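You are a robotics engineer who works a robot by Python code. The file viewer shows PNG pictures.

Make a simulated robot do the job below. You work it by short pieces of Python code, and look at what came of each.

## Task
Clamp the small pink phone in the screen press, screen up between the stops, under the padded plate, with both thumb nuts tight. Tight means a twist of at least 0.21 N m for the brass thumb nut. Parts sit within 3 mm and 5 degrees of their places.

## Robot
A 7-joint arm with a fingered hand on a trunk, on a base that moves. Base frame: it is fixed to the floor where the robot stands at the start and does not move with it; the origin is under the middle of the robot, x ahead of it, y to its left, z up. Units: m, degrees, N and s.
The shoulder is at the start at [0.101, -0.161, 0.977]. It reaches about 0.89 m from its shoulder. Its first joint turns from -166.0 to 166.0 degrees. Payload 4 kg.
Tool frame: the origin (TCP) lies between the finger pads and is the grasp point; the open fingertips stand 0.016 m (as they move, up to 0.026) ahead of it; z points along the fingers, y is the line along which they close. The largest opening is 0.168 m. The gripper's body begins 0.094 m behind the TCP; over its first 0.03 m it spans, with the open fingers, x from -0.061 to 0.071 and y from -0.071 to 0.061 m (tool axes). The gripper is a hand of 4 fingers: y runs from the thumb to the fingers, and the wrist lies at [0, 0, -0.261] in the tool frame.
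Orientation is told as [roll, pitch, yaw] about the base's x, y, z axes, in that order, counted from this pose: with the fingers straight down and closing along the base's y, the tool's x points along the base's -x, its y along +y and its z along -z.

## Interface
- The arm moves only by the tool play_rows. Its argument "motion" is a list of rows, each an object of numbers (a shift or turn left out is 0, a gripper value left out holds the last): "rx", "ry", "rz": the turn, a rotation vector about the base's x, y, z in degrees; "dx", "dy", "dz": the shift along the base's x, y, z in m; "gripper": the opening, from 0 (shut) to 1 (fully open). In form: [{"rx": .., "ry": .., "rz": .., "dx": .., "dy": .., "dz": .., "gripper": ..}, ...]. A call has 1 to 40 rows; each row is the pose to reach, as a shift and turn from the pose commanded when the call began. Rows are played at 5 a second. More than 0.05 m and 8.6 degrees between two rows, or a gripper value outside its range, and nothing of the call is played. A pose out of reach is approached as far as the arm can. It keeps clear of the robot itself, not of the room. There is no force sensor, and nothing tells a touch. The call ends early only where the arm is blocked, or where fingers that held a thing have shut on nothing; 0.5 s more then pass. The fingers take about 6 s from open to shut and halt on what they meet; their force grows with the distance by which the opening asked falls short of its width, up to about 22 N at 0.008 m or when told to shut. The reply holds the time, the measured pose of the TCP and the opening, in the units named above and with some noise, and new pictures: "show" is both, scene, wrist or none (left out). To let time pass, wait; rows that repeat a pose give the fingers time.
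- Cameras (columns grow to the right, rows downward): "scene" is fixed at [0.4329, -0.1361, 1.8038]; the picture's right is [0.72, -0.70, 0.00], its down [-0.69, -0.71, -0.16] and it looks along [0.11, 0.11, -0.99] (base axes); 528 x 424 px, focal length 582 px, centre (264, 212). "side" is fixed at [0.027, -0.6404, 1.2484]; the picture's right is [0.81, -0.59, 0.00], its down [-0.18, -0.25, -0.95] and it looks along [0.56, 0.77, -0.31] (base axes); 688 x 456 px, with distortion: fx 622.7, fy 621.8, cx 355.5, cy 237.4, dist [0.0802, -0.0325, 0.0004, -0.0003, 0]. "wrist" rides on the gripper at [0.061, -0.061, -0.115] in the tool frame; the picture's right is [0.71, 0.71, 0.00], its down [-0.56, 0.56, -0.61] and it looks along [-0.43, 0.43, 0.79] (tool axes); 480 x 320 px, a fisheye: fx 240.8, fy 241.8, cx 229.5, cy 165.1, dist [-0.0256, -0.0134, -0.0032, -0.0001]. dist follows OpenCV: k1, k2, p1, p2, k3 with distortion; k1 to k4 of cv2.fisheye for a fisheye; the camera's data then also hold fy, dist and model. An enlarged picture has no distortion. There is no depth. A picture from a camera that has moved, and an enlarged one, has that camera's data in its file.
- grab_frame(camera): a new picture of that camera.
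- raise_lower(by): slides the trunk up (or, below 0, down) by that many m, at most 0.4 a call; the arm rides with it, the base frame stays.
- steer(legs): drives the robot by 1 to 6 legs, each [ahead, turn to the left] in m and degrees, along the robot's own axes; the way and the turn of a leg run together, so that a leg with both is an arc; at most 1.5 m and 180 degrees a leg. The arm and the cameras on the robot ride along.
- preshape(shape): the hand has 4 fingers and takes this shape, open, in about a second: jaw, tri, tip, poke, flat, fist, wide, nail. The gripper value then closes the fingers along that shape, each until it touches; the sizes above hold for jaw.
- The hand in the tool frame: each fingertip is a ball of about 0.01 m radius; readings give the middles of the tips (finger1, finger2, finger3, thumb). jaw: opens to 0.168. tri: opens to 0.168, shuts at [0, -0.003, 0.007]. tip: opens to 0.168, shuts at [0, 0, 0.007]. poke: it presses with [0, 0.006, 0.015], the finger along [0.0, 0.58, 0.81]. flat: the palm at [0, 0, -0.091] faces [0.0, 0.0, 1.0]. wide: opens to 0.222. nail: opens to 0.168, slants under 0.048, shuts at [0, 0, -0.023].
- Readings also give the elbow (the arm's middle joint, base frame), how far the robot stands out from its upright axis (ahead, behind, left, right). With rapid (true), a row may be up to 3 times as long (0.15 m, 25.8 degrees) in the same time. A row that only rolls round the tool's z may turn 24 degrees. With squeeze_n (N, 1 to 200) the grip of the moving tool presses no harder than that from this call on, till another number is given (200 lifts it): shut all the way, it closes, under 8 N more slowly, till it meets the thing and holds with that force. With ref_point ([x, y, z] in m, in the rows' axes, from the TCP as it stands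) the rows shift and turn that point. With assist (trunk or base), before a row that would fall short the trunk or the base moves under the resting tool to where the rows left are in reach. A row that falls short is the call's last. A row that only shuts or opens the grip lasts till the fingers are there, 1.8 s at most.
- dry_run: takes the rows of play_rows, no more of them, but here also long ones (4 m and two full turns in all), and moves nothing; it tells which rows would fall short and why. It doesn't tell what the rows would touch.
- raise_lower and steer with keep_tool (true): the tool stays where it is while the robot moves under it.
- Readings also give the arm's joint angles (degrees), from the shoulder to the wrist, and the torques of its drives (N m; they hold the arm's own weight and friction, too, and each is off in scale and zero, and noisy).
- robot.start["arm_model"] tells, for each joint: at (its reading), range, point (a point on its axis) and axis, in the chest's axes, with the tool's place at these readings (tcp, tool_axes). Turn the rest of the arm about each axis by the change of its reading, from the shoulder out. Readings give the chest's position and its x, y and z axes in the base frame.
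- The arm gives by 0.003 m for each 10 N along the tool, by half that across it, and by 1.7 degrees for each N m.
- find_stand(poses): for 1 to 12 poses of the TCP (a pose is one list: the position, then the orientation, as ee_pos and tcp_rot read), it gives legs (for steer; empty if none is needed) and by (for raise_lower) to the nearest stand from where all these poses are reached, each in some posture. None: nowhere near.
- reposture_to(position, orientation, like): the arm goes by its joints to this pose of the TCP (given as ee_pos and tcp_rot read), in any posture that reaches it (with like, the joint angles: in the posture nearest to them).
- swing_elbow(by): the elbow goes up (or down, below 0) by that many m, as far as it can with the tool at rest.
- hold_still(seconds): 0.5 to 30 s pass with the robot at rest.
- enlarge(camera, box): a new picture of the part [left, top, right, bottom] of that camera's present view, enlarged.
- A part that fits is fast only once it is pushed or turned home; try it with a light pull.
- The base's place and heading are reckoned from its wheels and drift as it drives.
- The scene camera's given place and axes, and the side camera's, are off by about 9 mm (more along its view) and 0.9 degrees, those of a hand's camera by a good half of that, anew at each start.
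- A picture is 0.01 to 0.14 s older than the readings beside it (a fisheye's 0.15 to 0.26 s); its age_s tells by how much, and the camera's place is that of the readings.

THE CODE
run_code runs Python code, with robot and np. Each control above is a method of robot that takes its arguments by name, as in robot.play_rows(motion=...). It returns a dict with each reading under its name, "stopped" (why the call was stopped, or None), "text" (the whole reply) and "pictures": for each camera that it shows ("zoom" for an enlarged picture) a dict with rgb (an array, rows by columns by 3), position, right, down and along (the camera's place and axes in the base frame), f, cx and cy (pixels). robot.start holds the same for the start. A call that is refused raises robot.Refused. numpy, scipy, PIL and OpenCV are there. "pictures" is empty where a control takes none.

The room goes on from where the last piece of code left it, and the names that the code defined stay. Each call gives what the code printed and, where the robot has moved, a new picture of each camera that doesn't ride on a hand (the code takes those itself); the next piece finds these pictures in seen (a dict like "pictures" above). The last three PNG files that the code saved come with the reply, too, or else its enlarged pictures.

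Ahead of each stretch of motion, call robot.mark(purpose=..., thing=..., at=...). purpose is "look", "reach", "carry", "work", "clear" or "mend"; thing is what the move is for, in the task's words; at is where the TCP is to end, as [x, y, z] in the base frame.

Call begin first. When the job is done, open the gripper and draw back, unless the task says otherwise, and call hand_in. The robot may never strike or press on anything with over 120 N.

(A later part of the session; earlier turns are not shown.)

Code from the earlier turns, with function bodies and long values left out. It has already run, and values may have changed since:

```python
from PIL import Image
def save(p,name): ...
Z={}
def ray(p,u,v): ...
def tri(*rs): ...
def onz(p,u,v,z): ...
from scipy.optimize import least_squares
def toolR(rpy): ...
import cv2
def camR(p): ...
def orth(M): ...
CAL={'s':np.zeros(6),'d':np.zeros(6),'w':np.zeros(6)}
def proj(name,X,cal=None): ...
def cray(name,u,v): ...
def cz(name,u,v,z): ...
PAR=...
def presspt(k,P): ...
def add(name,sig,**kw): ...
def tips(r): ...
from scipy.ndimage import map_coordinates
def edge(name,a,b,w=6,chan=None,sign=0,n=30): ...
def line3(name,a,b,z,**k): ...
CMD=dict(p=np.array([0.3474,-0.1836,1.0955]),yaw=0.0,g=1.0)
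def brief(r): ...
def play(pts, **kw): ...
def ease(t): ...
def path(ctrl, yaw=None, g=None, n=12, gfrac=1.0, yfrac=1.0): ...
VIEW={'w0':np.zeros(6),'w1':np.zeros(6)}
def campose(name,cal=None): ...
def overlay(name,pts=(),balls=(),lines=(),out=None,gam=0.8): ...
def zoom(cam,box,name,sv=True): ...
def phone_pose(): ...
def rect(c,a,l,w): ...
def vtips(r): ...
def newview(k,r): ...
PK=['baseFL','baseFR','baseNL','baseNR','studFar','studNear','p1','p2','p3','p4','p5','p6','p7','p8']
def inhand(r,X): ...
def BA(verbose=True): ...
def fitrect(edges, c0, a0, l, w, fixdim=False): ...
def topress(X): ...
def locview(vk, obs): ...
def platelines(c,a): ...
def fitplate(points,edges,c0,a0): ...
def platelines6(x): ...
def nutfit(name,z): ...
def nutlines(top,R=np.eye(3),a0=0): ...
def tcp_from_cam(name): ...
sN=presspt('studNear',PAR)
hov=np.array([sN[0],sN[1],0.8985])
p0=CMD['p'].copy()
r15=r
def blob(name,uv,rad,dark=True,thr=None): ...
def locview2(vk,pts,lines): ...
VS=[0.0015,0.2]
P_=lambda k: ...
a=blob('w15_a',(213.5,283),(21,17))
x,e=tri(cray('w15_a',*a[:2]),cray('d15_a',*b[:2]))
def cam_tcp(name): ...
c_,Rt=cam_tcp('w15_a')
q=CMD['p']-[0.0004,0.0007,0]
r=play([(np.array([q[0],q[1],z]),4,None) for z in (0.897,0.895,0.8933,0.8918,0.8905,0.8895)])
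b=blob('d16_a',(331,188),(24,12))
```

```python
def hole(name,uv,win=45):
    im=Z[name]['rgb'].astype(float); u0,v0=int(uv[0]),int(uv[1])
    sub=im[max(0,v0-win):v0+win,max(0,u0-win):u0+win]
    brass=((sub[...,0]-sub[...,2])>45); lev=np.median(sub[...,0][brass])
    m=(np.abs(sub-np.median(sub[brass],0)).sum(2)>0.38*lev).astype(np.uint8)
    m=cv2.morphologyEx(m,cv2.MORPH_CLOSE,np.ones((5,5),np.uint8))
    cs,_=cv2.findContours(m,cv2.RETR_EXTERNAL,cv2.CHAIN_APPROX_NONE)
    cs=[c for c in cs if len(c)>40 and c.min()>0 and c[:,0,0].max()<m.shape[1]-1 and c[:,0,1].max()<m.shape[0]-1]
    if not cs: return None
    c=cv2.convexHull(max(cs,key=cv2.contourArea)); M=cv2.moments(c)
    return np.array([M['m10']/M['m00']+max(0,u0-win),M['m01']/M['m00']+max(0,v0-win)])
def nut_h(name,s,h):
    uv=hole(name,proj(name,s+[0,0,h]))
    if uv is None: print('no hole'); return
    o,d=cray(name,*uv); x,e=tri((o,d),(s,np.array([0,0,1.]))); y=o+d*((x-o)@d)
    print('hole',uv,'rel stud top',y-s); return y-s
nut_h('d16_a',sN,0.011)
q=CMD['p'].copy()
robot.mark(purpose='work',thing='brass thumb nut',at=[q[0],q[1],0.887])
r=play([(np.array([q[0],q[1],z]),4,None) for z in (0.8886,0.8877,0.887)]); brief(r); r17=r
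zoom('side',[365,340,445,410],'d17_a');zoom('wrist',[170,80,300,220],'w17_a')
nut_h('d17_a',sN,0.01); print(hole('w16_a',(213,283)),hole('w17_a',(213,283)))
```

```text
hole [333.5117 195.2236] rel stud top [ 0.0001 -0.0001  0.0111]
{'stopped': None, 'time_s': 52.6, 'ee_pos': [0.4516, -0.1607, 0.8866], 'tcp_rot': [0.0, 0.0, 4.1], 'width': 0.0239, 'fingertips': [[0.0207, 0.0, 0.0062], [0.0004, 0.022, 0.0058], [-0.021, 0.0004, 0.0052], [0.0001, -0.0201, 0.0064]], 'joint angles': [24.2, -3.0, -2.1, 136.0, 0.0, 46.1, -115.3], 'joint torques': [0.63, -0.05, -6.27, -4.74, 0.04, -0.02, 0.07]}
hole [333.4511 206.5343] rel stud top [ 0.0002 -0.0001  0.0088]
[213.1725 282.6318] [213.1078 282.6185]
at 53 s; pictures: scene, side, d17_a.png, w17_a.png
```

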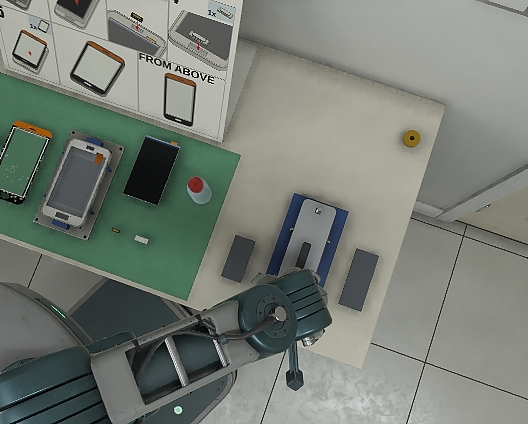

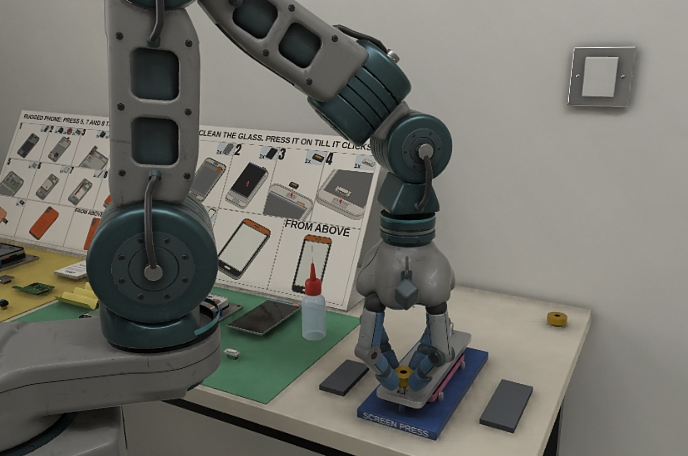

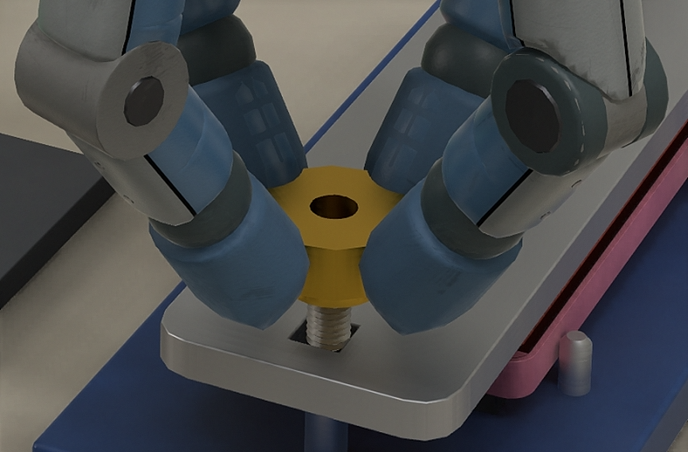

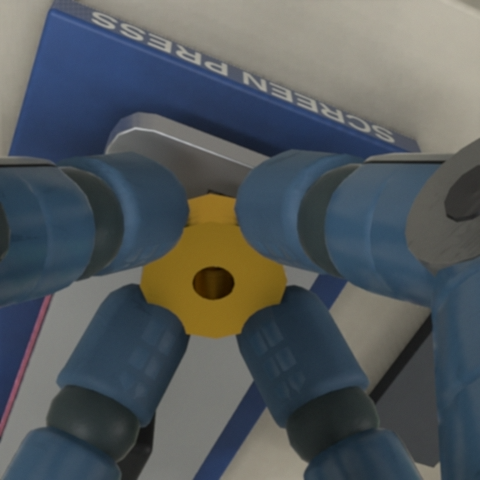

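```python
q=CMD['p'].copy()
robot.mark(purpose='work',thing='brass thumb nut',at=[q[0],q[1],0.8835])
r=play([(np.array([q[0],q[1],z]),4,None) for z in (0.886,0.8851,0.8842,0.8835)]); brief(r); r18=r
zoom('side',[365,340,445,410],'d18_a');zoom('wrist',[170,80,300,220],'w18_a')
nut_h('d18_a',sN,0.006); print(hole('w18_a',(213,283)))
```

```text
{'stopped': None, 'time_s': 53.6, 'ee_pos': [0.4512, -0.1612, 0.8828], 'tcp_rot': [0.0, 0.0, 4.1], 'width': 0.0239, 'fingertips': [[0.0207, 0.0, 0.0062], [0.0004, 0.022, 0.0058], [-0.021, 0.0004, 0.0052], [0.0001, -0.0201, 0.0064]], 'joint angles': [24.2, -3.0, -1.6, 136.3, 0.0, 45.3, -115.3], 'joint torques': [0.66, -0.11, -6.45, -4.71, 0.07, -0.14, 0.05]}
hole [332.4497 223.6167] rel stud top [ 0.0001 -0.0001  0.0054]
[213.0025 283.2302]
at 54 s; pictures: scene, side, d18_a.png, w18_a.png
```

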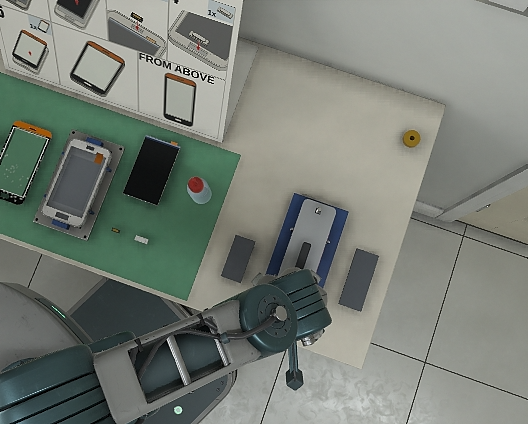

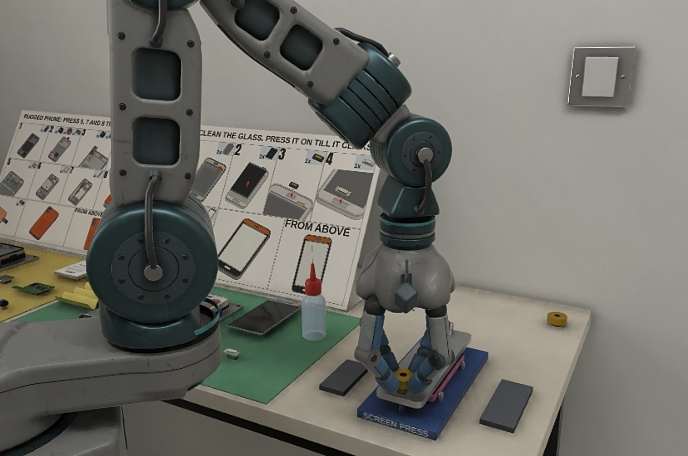

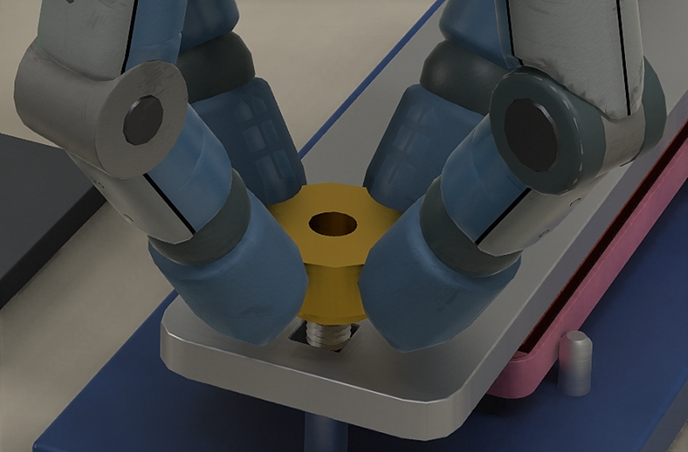

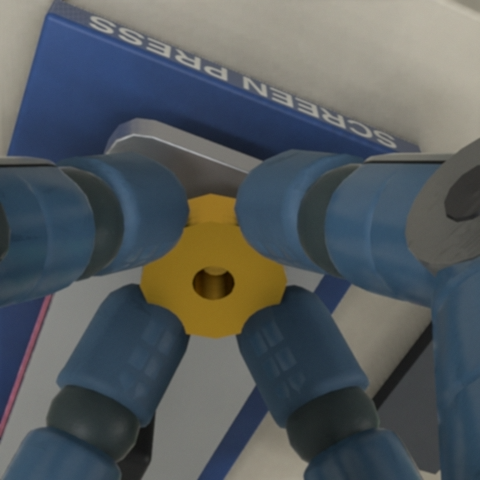

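```python
def turn(dyaw,dz=0,step=22,g=None,**kw):
    n=int(np.ceil(abs(dyaw)/step)); q=CMD['p'].copy(); y0=CMD['yaw']
    return play([(q+[0,0,dz*i/n],y0+dyaw*i/n,g) for i in range(1,n+1)],**kw)
robot.mark(purpose='work',thing='brass thumb nut',at=list(CMD['p']-[0,0,0.003]))
try:
    r=turn(-90,-0.003,step=15)
except robot.Refused as e:
    print('refused',e); r=turn(-90,-0.003,step=8.3)
brief(r); r19=r
zoom('side',[365,340,445,410],'d19_a');zoom('wrist',[170,80,300,220],'w19_a')
nut_h('d19_a',sN,0.004); print(hole('w19_a',(213,283)))
```

```text
{'stopped': None, 'time_s': 55.3, 'ee_pos': [0.451, -0.1604, 0.881], 'tcp_rot': [0.0, -0.2, -86.4], 'width': 0.0238, 'fingertips': [[0.0207, 0.0, 0.0062], [0.0002, 0.0212, 0.0058], [-0.021, 0.0004, 0.0052], [0.0001, -0.0201, 0.0064]], 'joint angles': [10.7, 18.8, -0.4, 135.5, 0.2, 44.8, -33.2], 'joint torques': [0.72, 0.43, -6.52, -6.09, 0.23, -0.84, 0.1]}
hole [330.3005 234.0722] rel stud top [-0.0002  0.0002  0.0033]
[212.8896 282.1992]
at 55 s; pictures: scene, side, d19_a.png, w19_a.png
```

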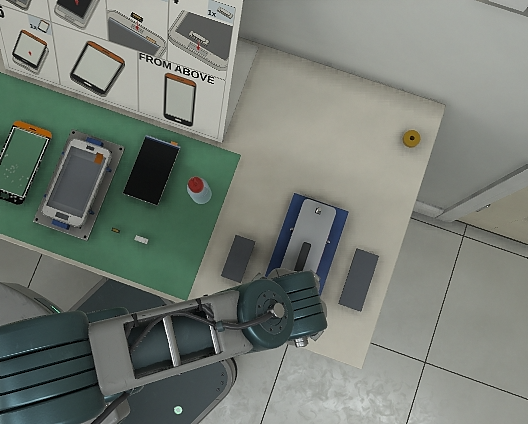

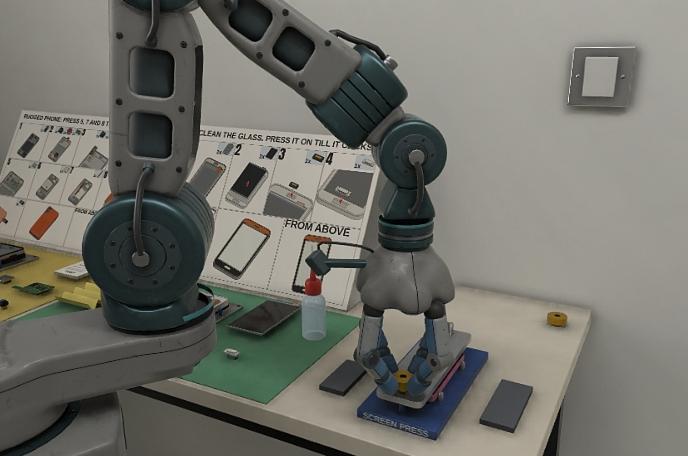

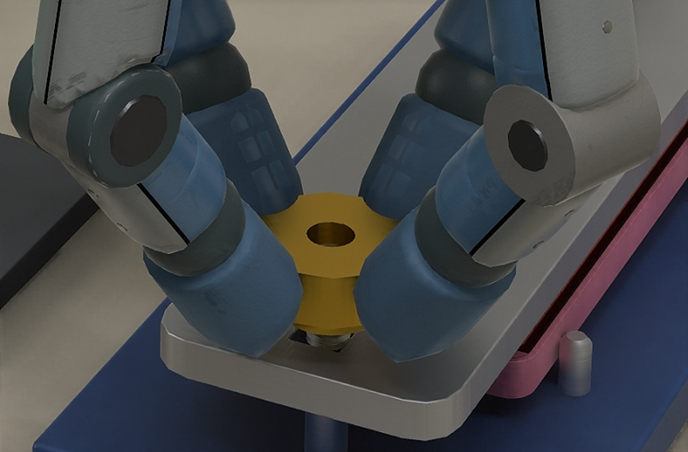

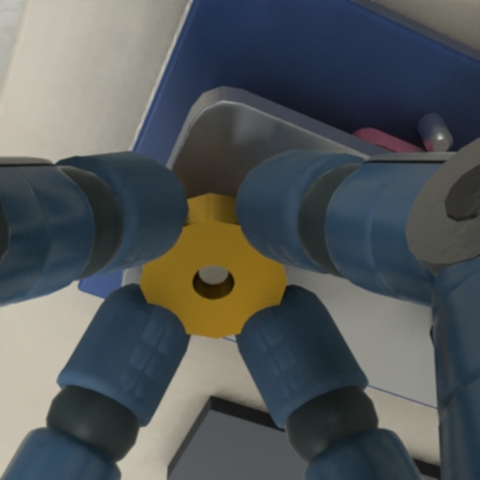

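```python
robot.mark(purpose='work',thing='brass thumb nut',at=list(CMD['p']-[0,0,0.0007]))
r=turn(-180,-0.0007,step=18); brief(r); r20=r; print(r['joints allow a turn about the tool\'s z of'] if 'joints allow a turn about the tool\'s z of' in r else r['text'])
zoom('side',[365,340,445,410],'d20_a');zoom('wrist',[170,80,300,220],'w20_a')
nut_h('d20_a',sN,0.003); print(hole('w20_a',(213,283)))
```

```text
{'stopped': None, 'time_s': 57.6, 'ee_pos': [0.4522, -0.1607, 0.8809], 'tcp_rot': [0.1, 0.0, 93.9], 'width': 0.0239, 'fingertips': [[0.0207, 0.0, 0.0062], [0.0002, 0.0212, 0.0058], [-0.021, 0.0004, 0.0052], [0.0001, -0.0201, 0.0064]], 'joint angles': [-11.9, 52.2, 7.3, 126.3, -0.1, 46.6, 135.9], 'joint torques': [0.46, -0.11, -8.4, -4.62, 0.08, -0.15, 0.05]}
[40.0, -340.0]
hole [330.251  237.1497] rel stud top [-0.0002  0.0002  0.0027]
[212.513  282.2507]
at 58 s; pictures: scene, side, d20_a.png, w20_a.png
```

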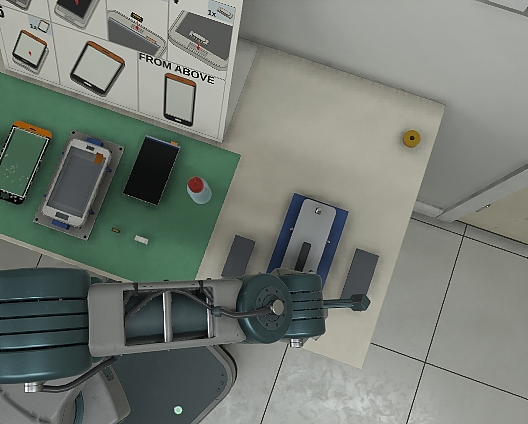

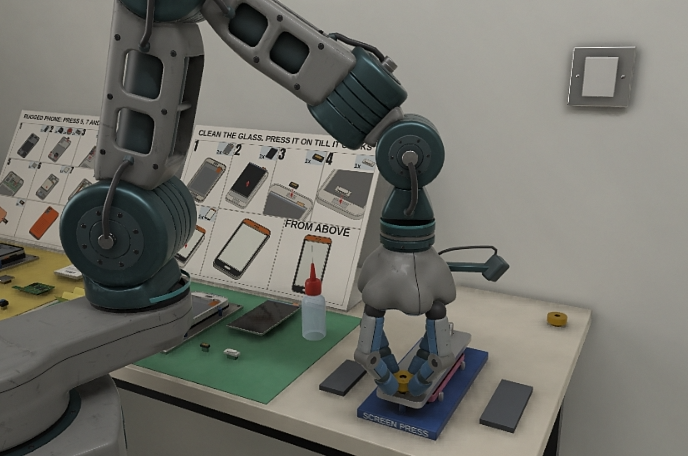

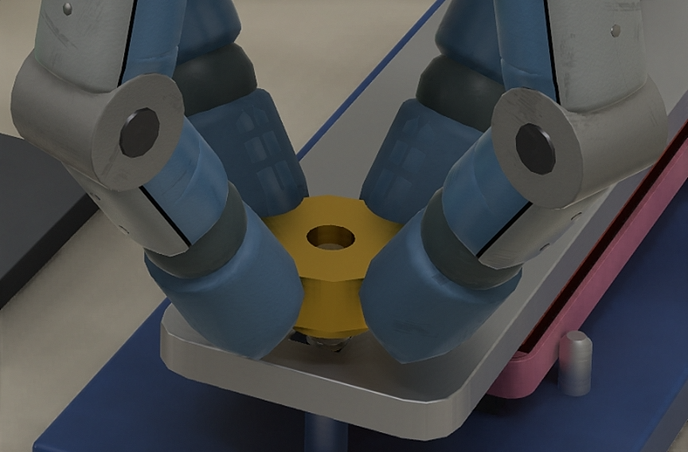

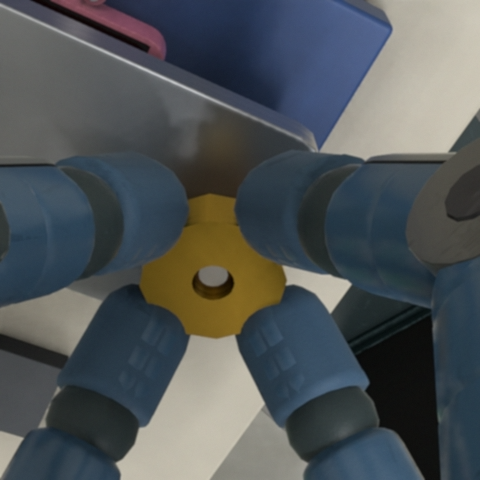

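```python
def rewind(dyaw,dp=(0,0,0),go=0.22,step=23):
    q=CMD['p'].copy(); y0=CMD['yaw']; n=int(np.ceil(abs(dyaw)/step))
    return play([(q,y0,go)]+[(q+np.array(dp)*i/n,y0+dyaw*i/n,go) for i in range(1,n+1)])
robot.mark(purpose='work',thing='brass thumb nut',at=list(CMD['p']))
r=rewind(300,(0,0,0.001)); brief(r); r21=r; print(r['joints allow a turn about the tool\'s z of'])
zoom('side',[365,340,445,410],'d21_a');zoom('wrist',[170,80,300,220],'w21_a');zoom('side',[385,368,425,402],'d21_b')
nut_h('d21_a',sN,0.003); print(hole('w21_a',(213,283)))
```

```text
{'stopped': None, 'time_s': 61.7, 'ee_pos': [0.4498, -0.1616, 0.8801], 'tcp_rot': [-0.3, 0.2, 34.1], 'width': 0.0383, 'fingertips': [[0.0284, -0.0005, 0.0059], [0.0, 0.0291, 0.0076], [-0.0283, -0.0001, 0.0062], [0.0003, -0.0282, 0.0072]], 'joint angles': [29.1, -11.2, -0.9, 136.3, 0.3, 44.6, -142.2], 'joint torques': [0.69, 0.27, -6.15, -4.52, -0.01, -0.05, 0.11]}
[340.0, -40.0]
no hole
[211.0825 284.386 ]
at 62 s; pictures: scene, side, d21_a.png, w21_a.png, d21_b.png
```

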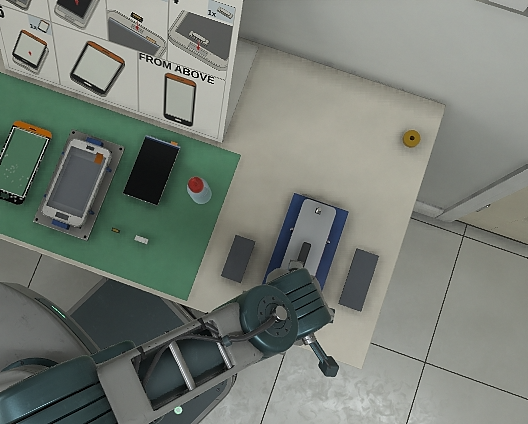

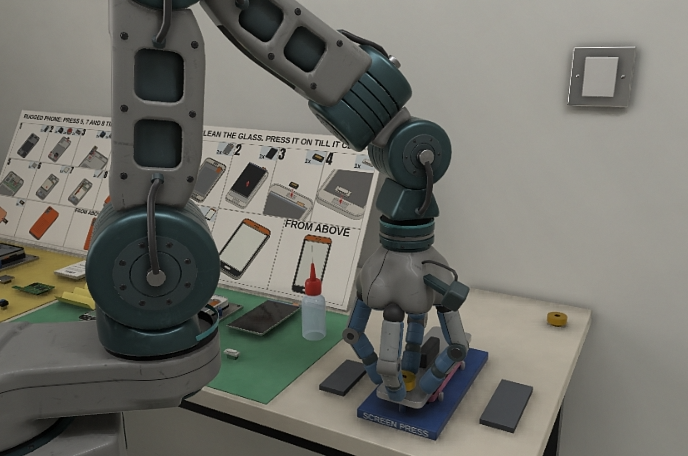

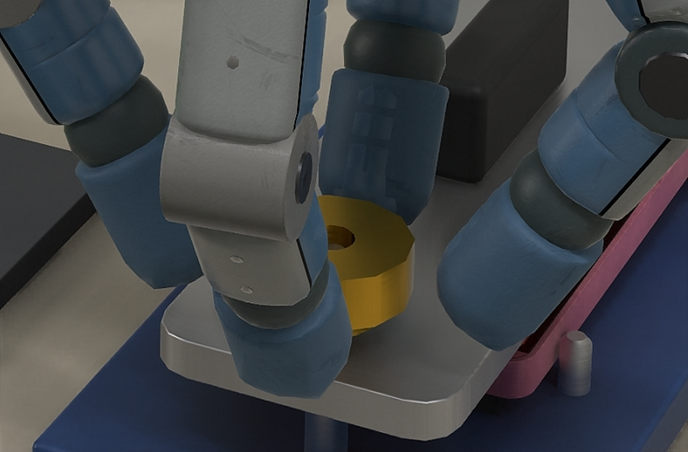

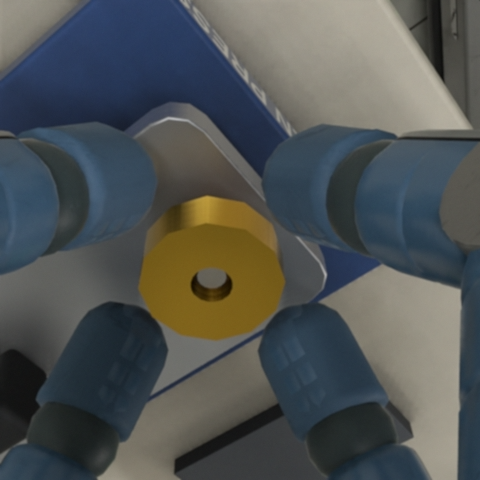

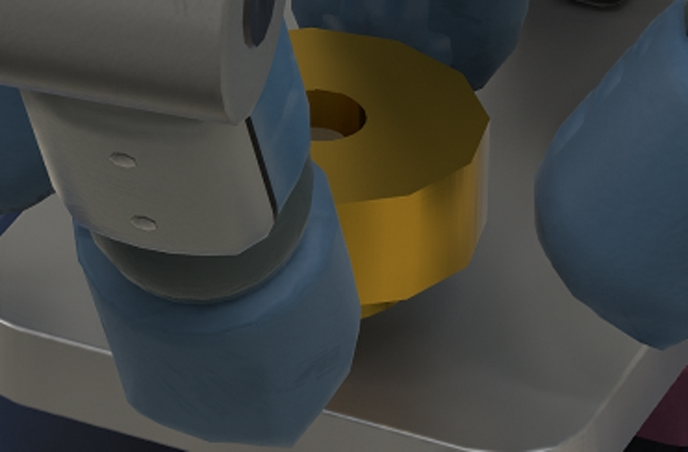

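```python
print('plate top',tri(cray('d15_a',324,331),(sN,np.array([0,0,1.])))[0]-sN)
robot.mark(purpose='work',thing='brass thumb nut',at=list(CMD['p']-[0,0,0.001]))
def stroke(dyaw,sq=12,step=20,pitch=0.00125):
    q=CMD['p'].copy(); y0=CMD['yaw']; n=int(np.ceil(abs(dyaw)/step))
    pre=[(q,y0,0.0)] if CMD['g']>0 else []
    return play(pre+[(q+[0,0,pitch*dyaw/360*i/n],y0+dyaw*i/n,0.0) for i in range(1,n+1)],squeeze_n=sq)
r=stroke(-300); brief(r)
zoom('side',[365,340,445,410],'d22_a');zoom('wrist',[170,80,300,220],'w22_a')
nut_h('d22_a',sN,0.002); print(hole('w22_a',(213,283)))
```

```text
plate top [-0.0004  0.0003 -0.0164]
{'stopped': None, 'time_s': 66.2, 'ee_pos': [0.452, -0.1602, 0.8799], 'tcp_rot': [-0.1, -0.1, 93.8], 'width': 0.0238, 'fingertips': [[0.0201, 0.0002, 0.0067], [0.0, 0.0211, 0.0074], [-0.0219, 0.0002, 0.0067], [-0.0004, -0.02, 0.0064]], 'joint angles': [-11.5, 52.0, 7.3, 126.6, -0.3, 46.1, 135.9], 'joint torques': [1.79, 0.96, -8.64, -5.74, 0.62, 0.03, 0.08]}
hole [330.2277 242.1477] rel stud top [-0.0002  0.0001  0.0016]
[210.3733 285.5581]
at 66 s; pictures: scene, side, d22_a.png, w22_a.png
```

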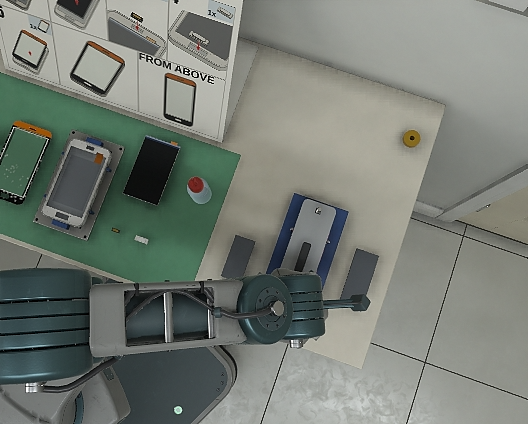

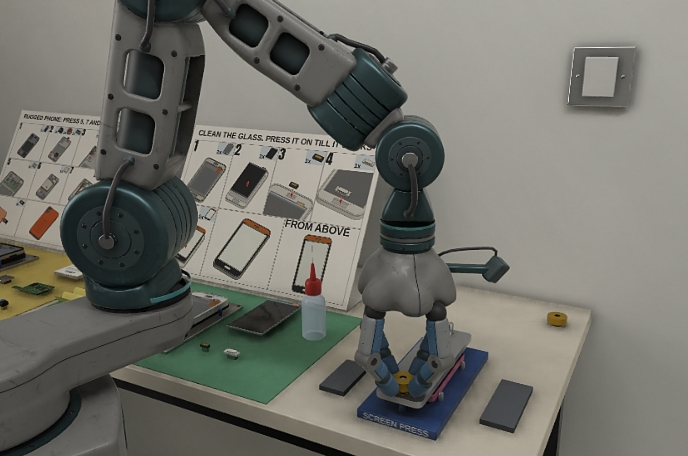

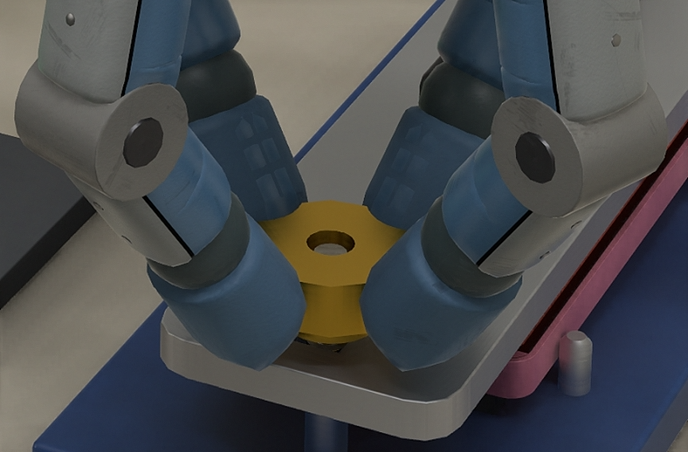

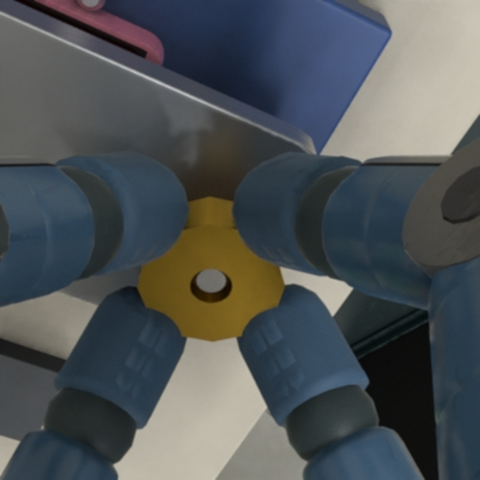

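```python
robot.mark(purpose='work',thing='brass thumb nut',at=list(CMD['p']-[0,0,0.001]))
r=rewind(300); r=stroke(-300); brief(r)
zoom('side',[365,340,445,410],'d23_a',0);zoom('wrist',[170,80,300,220],'w23_a',0)
h=nut_h('d23_a',sN,0.001); print(hole('w23_a',(213,283)))
zoom('scene',[280,185,360,249],'s23_a')
zoom('side',[385,368,425,402],'d23_b',0)
c=lambda r,z:[sN+h+[r*np.cos(t),r*np.sin(t),z] for t in np.linspace(0,2*np.pi,37)]
overlay('d23_b',lines=[c(0.0042,0),c(0.0149,-0.010),c(0.010,-0.014)])
x=np.r_[np.array([PAR['px'],PAR['py'],PAR['pz']])+[0,0,0.027],0,0,PAR['pa'],0.0285,0.0966,0.008]
overlay('d12_b',lines=platelines6(x))
```

```text
{'stopped': None, 'time_s': 74.8, 'ee_pos': [0.4515, -0.1622, 0.8788], 'tcp_rot': [-0.1, -0.2, 93.5], 'width': 0.0251, 'fingertips': [[0.0211, -0.0002, 0.0066], [0.0, 0.0217, 0.0072], [-0.0221, 0.0006, 0.006], [0.0005, -0.0207, 0.0065]], 'joint angles': [-12.4, 53.3, 7.8, 126.1, -0.3, 46.1, 135.7], 'joint torques': [1.59, 0.96, -8.84, -5.63, 0.59, 0.15, 0.11]}
hole [330.4106 247.1903] rel stud top [-0.0001  0.0001  0.0006]
[209.9448 285.3926]
at 75 s; pictures: scene, side, s23_a.png, d23_b.png, d12_b.png
```

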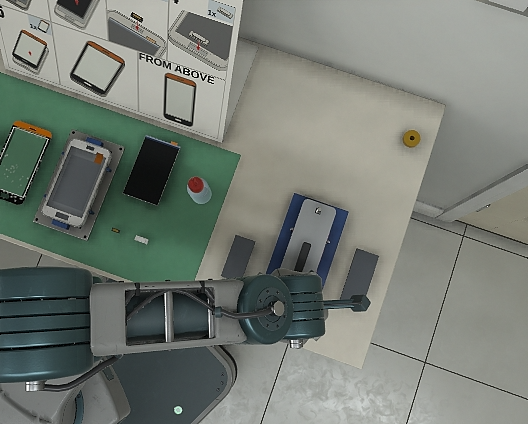

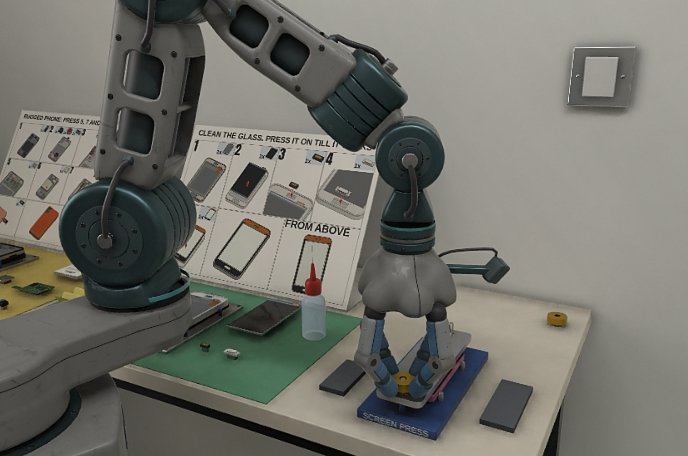

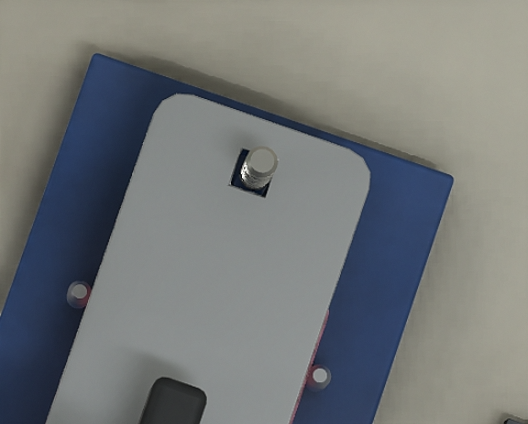

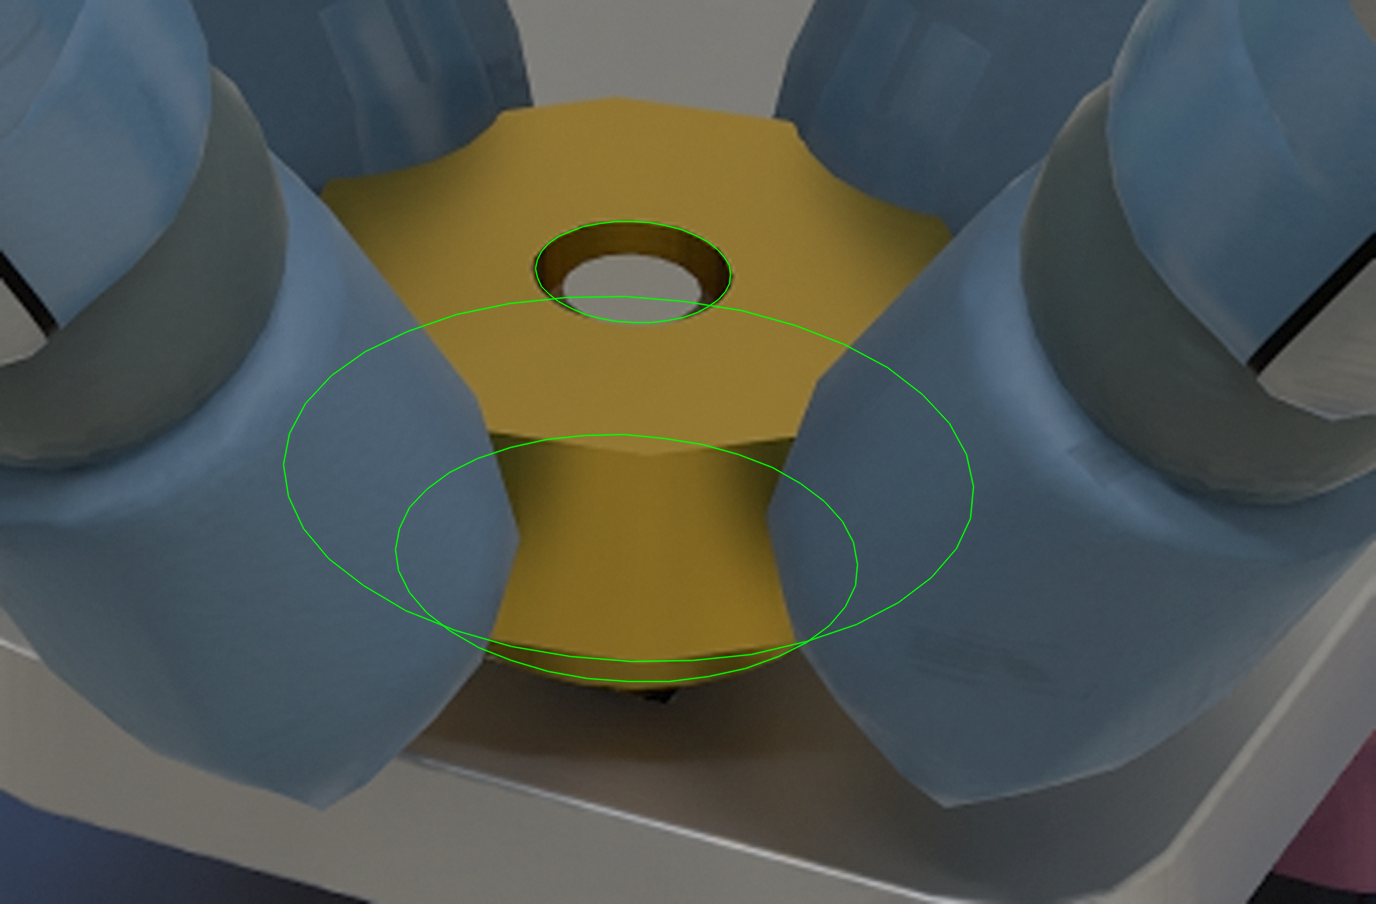

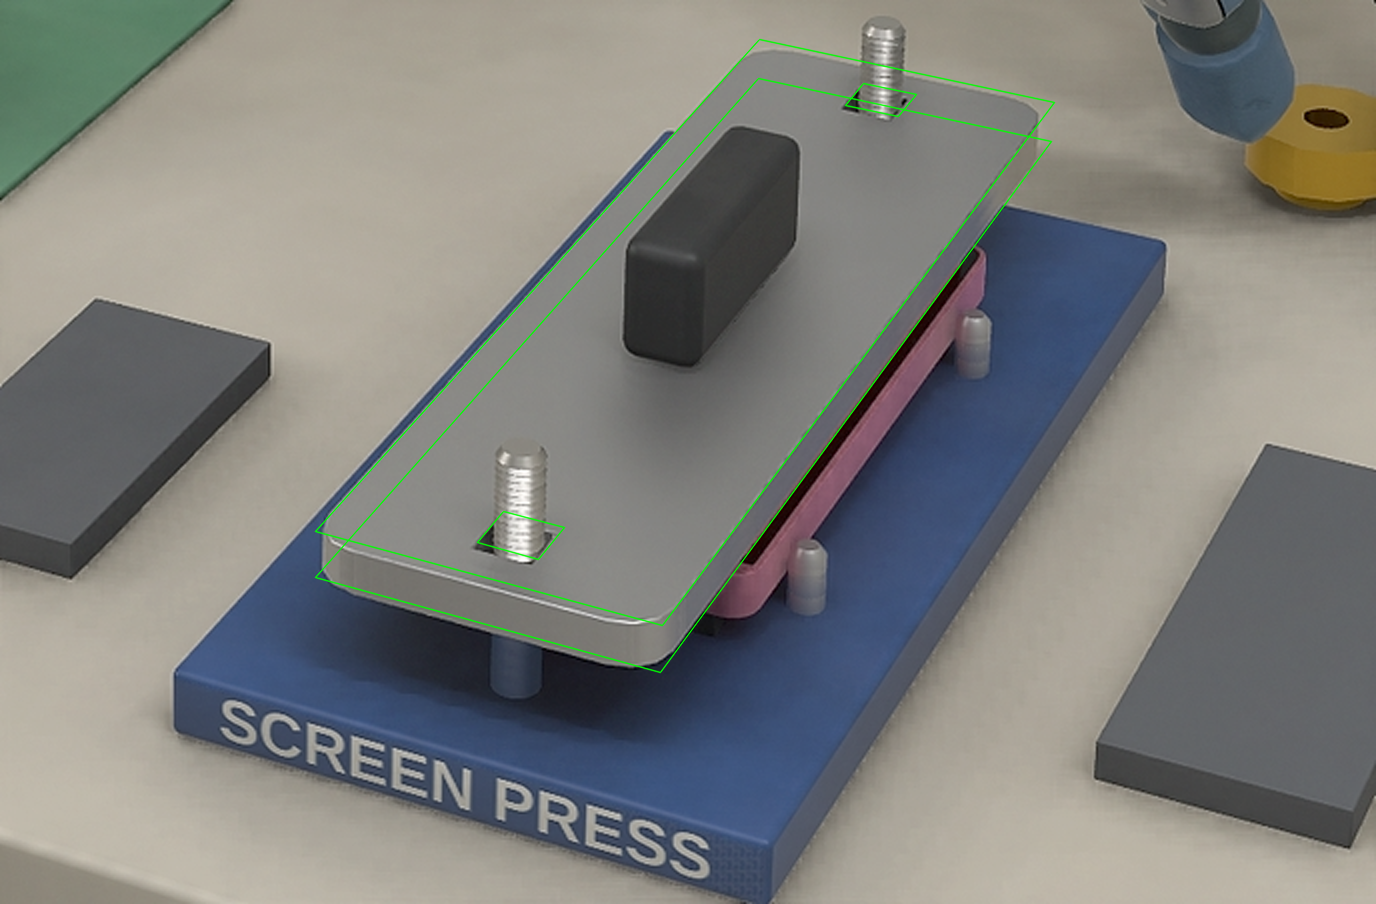

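```python
def plate_state(tag):
    zoom('side',[375,385,430,412],'d%s_n'%tag,0); zoom('side',[440,322,485,352],'d%s_f'%tag,0)
def shift(a,b,box):
    A,B=[Z[n]['rgb'].astype(np.float32).mean(2)[box[1]:box[3],box[0]:box[2]] for n in(a,b)]
    A=cv2.GaussianBlur(A,(0,0),1.5);B=cv2.GaussianBlur(B,(0,0),1.5)
    try: return cv2.findTransformECC(A,B,np.eye(2,3,dtype=np.float32),cv2.MOTION_TRANSLATION)[1][:,2]
    except Exception as e: return None
plate_state('23')
robot.mark(purpose='work',thing='brass thumb nut',at=list(CMD['p']-[0,0,0.001]))
r=rewind(300,(0,0,0.0003)); r=stroke(-300); brief(r)
zoom('side',[365,340,445,410],'d24_a');zoom('wrist',[170,80,300,220],'w24_a',0)
h=nut_h('d24_a',sN,0.0); print(hole('w24_a',(213,283)))
plate_state('24'); save(Z['d24_n'],'n.png'); save(Z['d24_f'],'f.png')
```

```text
{'stopped': None, 'time_s': 83.1, 'ee_pos': [0.4519, -0.1606, 0.8774], 'tcp_rot': [0.1, -0.2, 93.9], 'width': 0.0232, 'fingertips': [[0.02, -0.0001, 0.0077], [0.0008, 0.0217, 0.0068], [-0.0212, -0.0007, 0.0059], [0.0005, -0.0198, 0.0063]], 'joint angles': [-12.2, 52.8, 7.8, 126.3, -0.2, 45.9, 135.6], 'joint torques': [0.65, -0.14, -8.65, -5.18, 0.26, -0.38, 0.11]}
hole [329.8346 252.4648] rel stud top [-0.0002  0.0002 -0.0004]
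[210.6823 283.3814]
at 83 s; pictures: scene, side, d24_a.png, n.png, f.png
```

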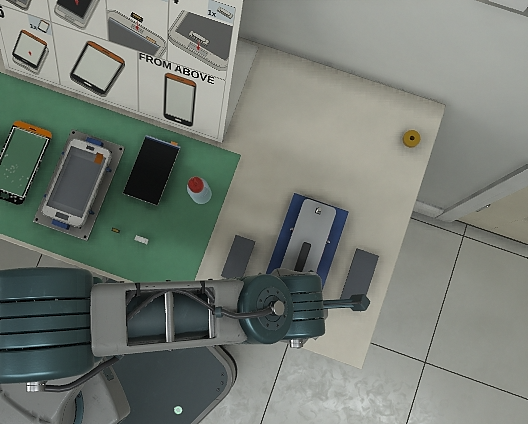

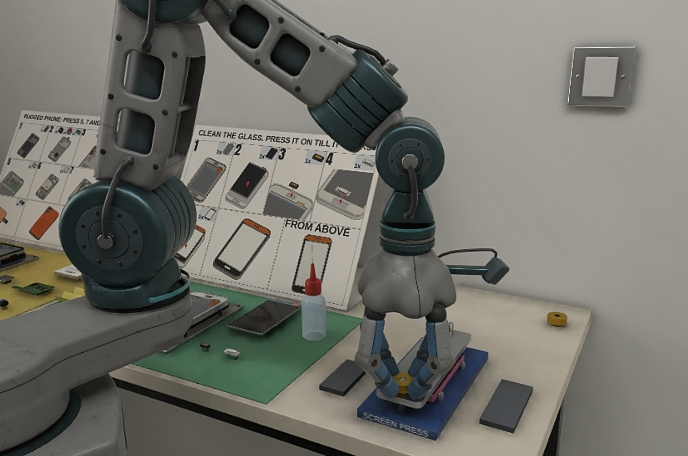

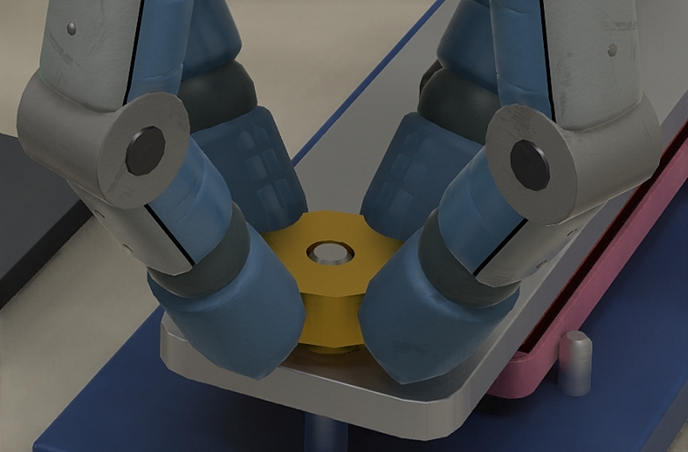

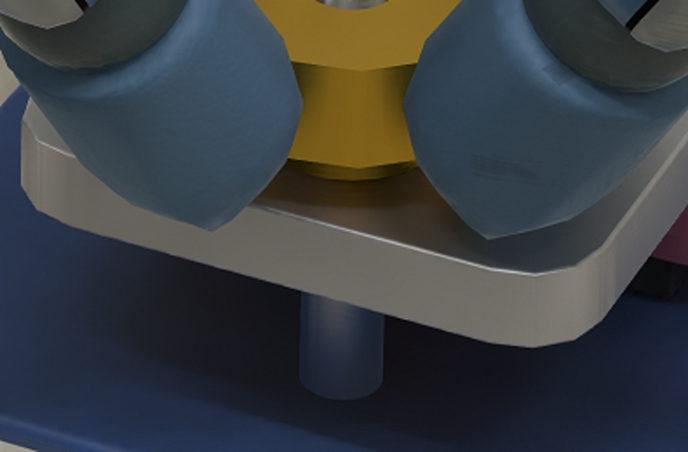

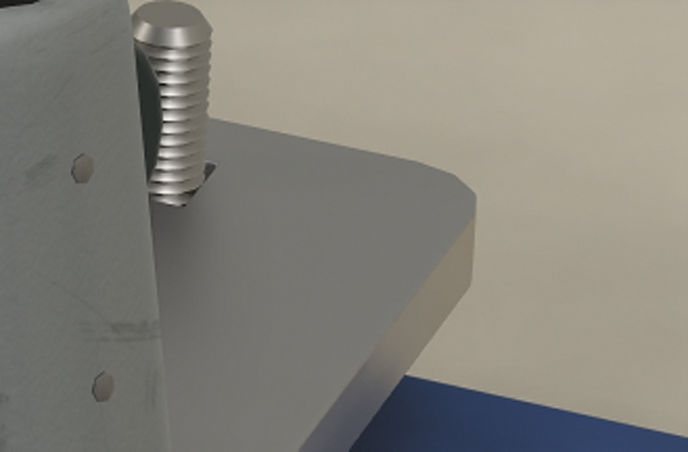

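```python
def plate_edges(tag):
    a=edge('d%s_n'%tag,(260,283),(470,334),w=14); b=edge('d%s_f'%tag,(300,137),(405,159),w=14)
    return np.round([(a[0][1]+a[1][1])/2,(b[0][1]+b[1][1])/2],2)
print(plate_edges('23'),plate_edges('24'),CMD)
robot.mark(purpose='work',thing='brass thumb nut',at=list(CMD['p']-[0,0,0.0007]))
r=rewind(300,(0,0,0.0003)); r=stroke(-210,sq=10); brief(r)
plate_state('25'); e25=plate_edges('25'); print(e25)
if np.abs(e25-plate_edges('24')).max()<0.7 and r['joint torques'][6]<0.17:
    r=stroke(-90,sq=10,step=15); brief(r)
zoom('side',[365,340,445,410],'d26_a');zoom('wrist',[170,80,300,220],'w26_a')
h=nut_h('d26_a',sN,-0.001)
plate_state('26'); print(plate_edges('26')); save(Z['d26_n'],'n.png')
```

```text
[308.07 147.4 ] [308.06 147.4 ] {'p': array([ 0.4515, -0.1606,  0.878 ]), 'yaw': -266.0, 'g': 0.0}
{'stopped': None, 'time_s': 90.9, 'ee_pos': [0.4509, -0.1607, 0.8779], 'tcp_rot': [-0.3, 0.1, -176.1], 'width': 0.0248, 'fingertips': [[0.0206, -0.0007, 0.0072], [-0.0002, 0.0212, 0.0066], [-0.0209, 0.0001, 0.0059], [-0.0007, -0.0212, 0.0061]], 'joint angles': [-1.9, 38.7, 3.8, 131.6, -0.4, 44.7, 49.7], 'joint torques': [1.65, 0.91, -8.29, -6.58, 0.77, -0.68, 0.09]}
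[308.1  147.42]
{'stopped': None, 'time_s': 92.5, 'ee_pos': [0.4517, -0.161, 0.8761], 'tcp_rot': [-0.1, -0.1, 93.8], 'width': 0.0248, 'fingertips': [[0.0206, -0.0007, 0.0072], [-0.0002, 0.0212, 0.0066], [-0.0221, 0.0006, 0.0064], [-0.0007, -0.0212, 0.0061]], 'joint angles': [-12.1, 52.8, 7.8, 126.6, -0.2, 45.6, 135.6], 'joint torques': [2.33, 0.82, -8.94, -5.97, 0.66, -0.15, 0.12]}
hole [329.8596 257.0633] rel stud top [-0.0002  0.0001 -0.0014]
[308.5  147.46]
at 92 s; pictures: scene, side, d26_a.png, w26_a.png, n.png
```

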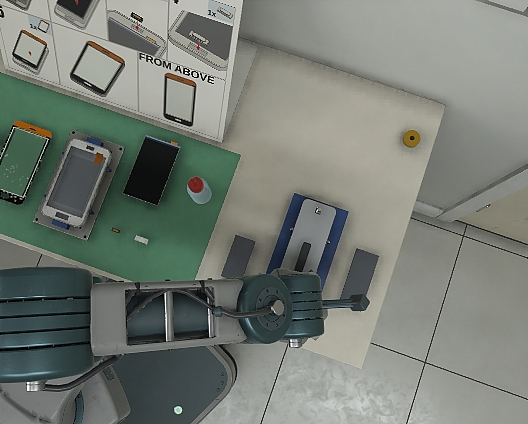

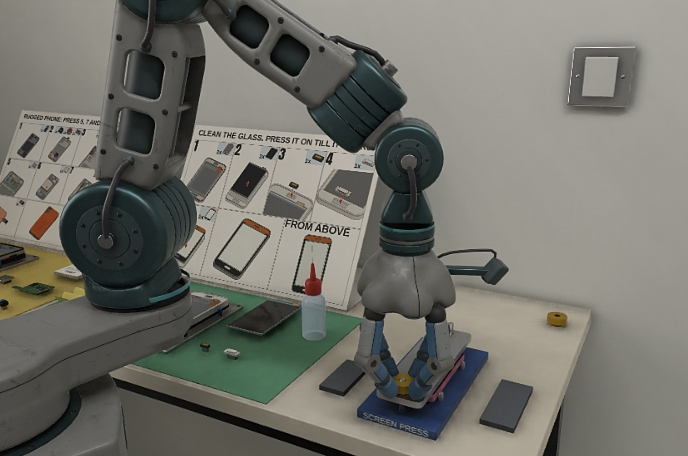

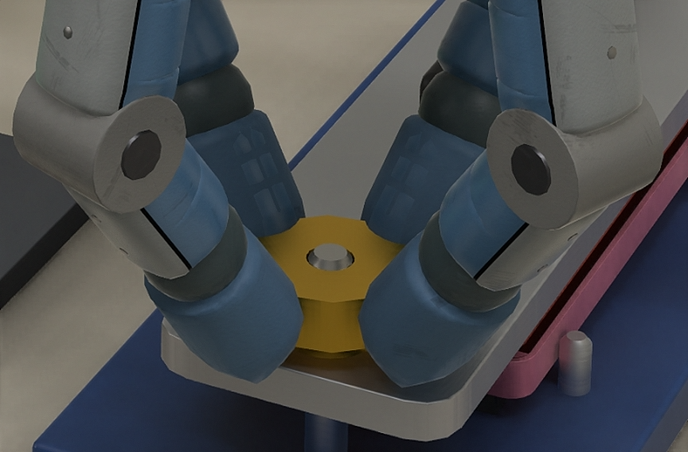

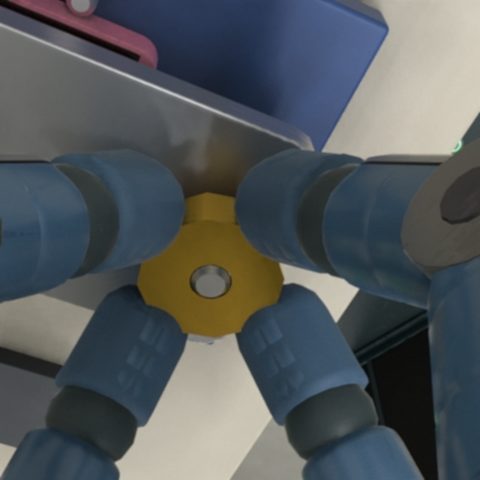

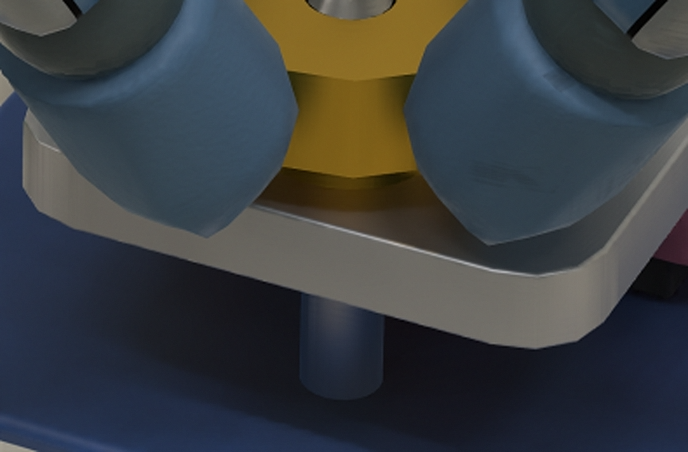

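```python
pw=robot.grab_frame(camera='wrist')['pictures']['wrist']; Image.fromarray(pw['rgb']).resize((960,640),Image.BICUBIC).save('w.png')
zoom('scene',[0,230,240,424],'s26_b');zoom('side',[0,270,280,456],'d26_b')
print(r['text'])
```

```text
time_s: 92.5
ee_pos: [0.4517, -0.161, 0.8761]
tcp_rot: [-0.1, -0.1, 93.8]
width: 0.0248
shape: jaw
fingertips: [[0.0206, -0.0007, 0.0072], [-0.0002, 0.0212, 0.0066], [-0.0221, 0.0006, 0.0064], [-0.0007, -0.0212, 0.0061]]
joint angles: [-12.1, 52.8, 7.8, 126.6, -0.2, 45.6, 135.6]
joint torques: [2.33, 0.82, -8.94, -5.97, 0.66, -0.15, 0.12]
elbow: [0.2753, -0.0117, 1.3104]
joints allow a turn about the tool's z of: [40.0, -330.0]
trunk travel left (down, up): [-0.541, 0.049]
robot x, y, heading: [-0.0017, 0.0036, -0.2]
stands out: [0.539, 0.257, 0.267, 0.267]
chest position: [-0.0013, 0.0002, 1.058]
chest axes: [[1.0, 0.0, -0.0004], [0.0, 1.0, -0.0002], [0.0004, 0.0002, 1.0]]
at 92 s; pictures: w.png, s26_b.png, d26_b.png
```

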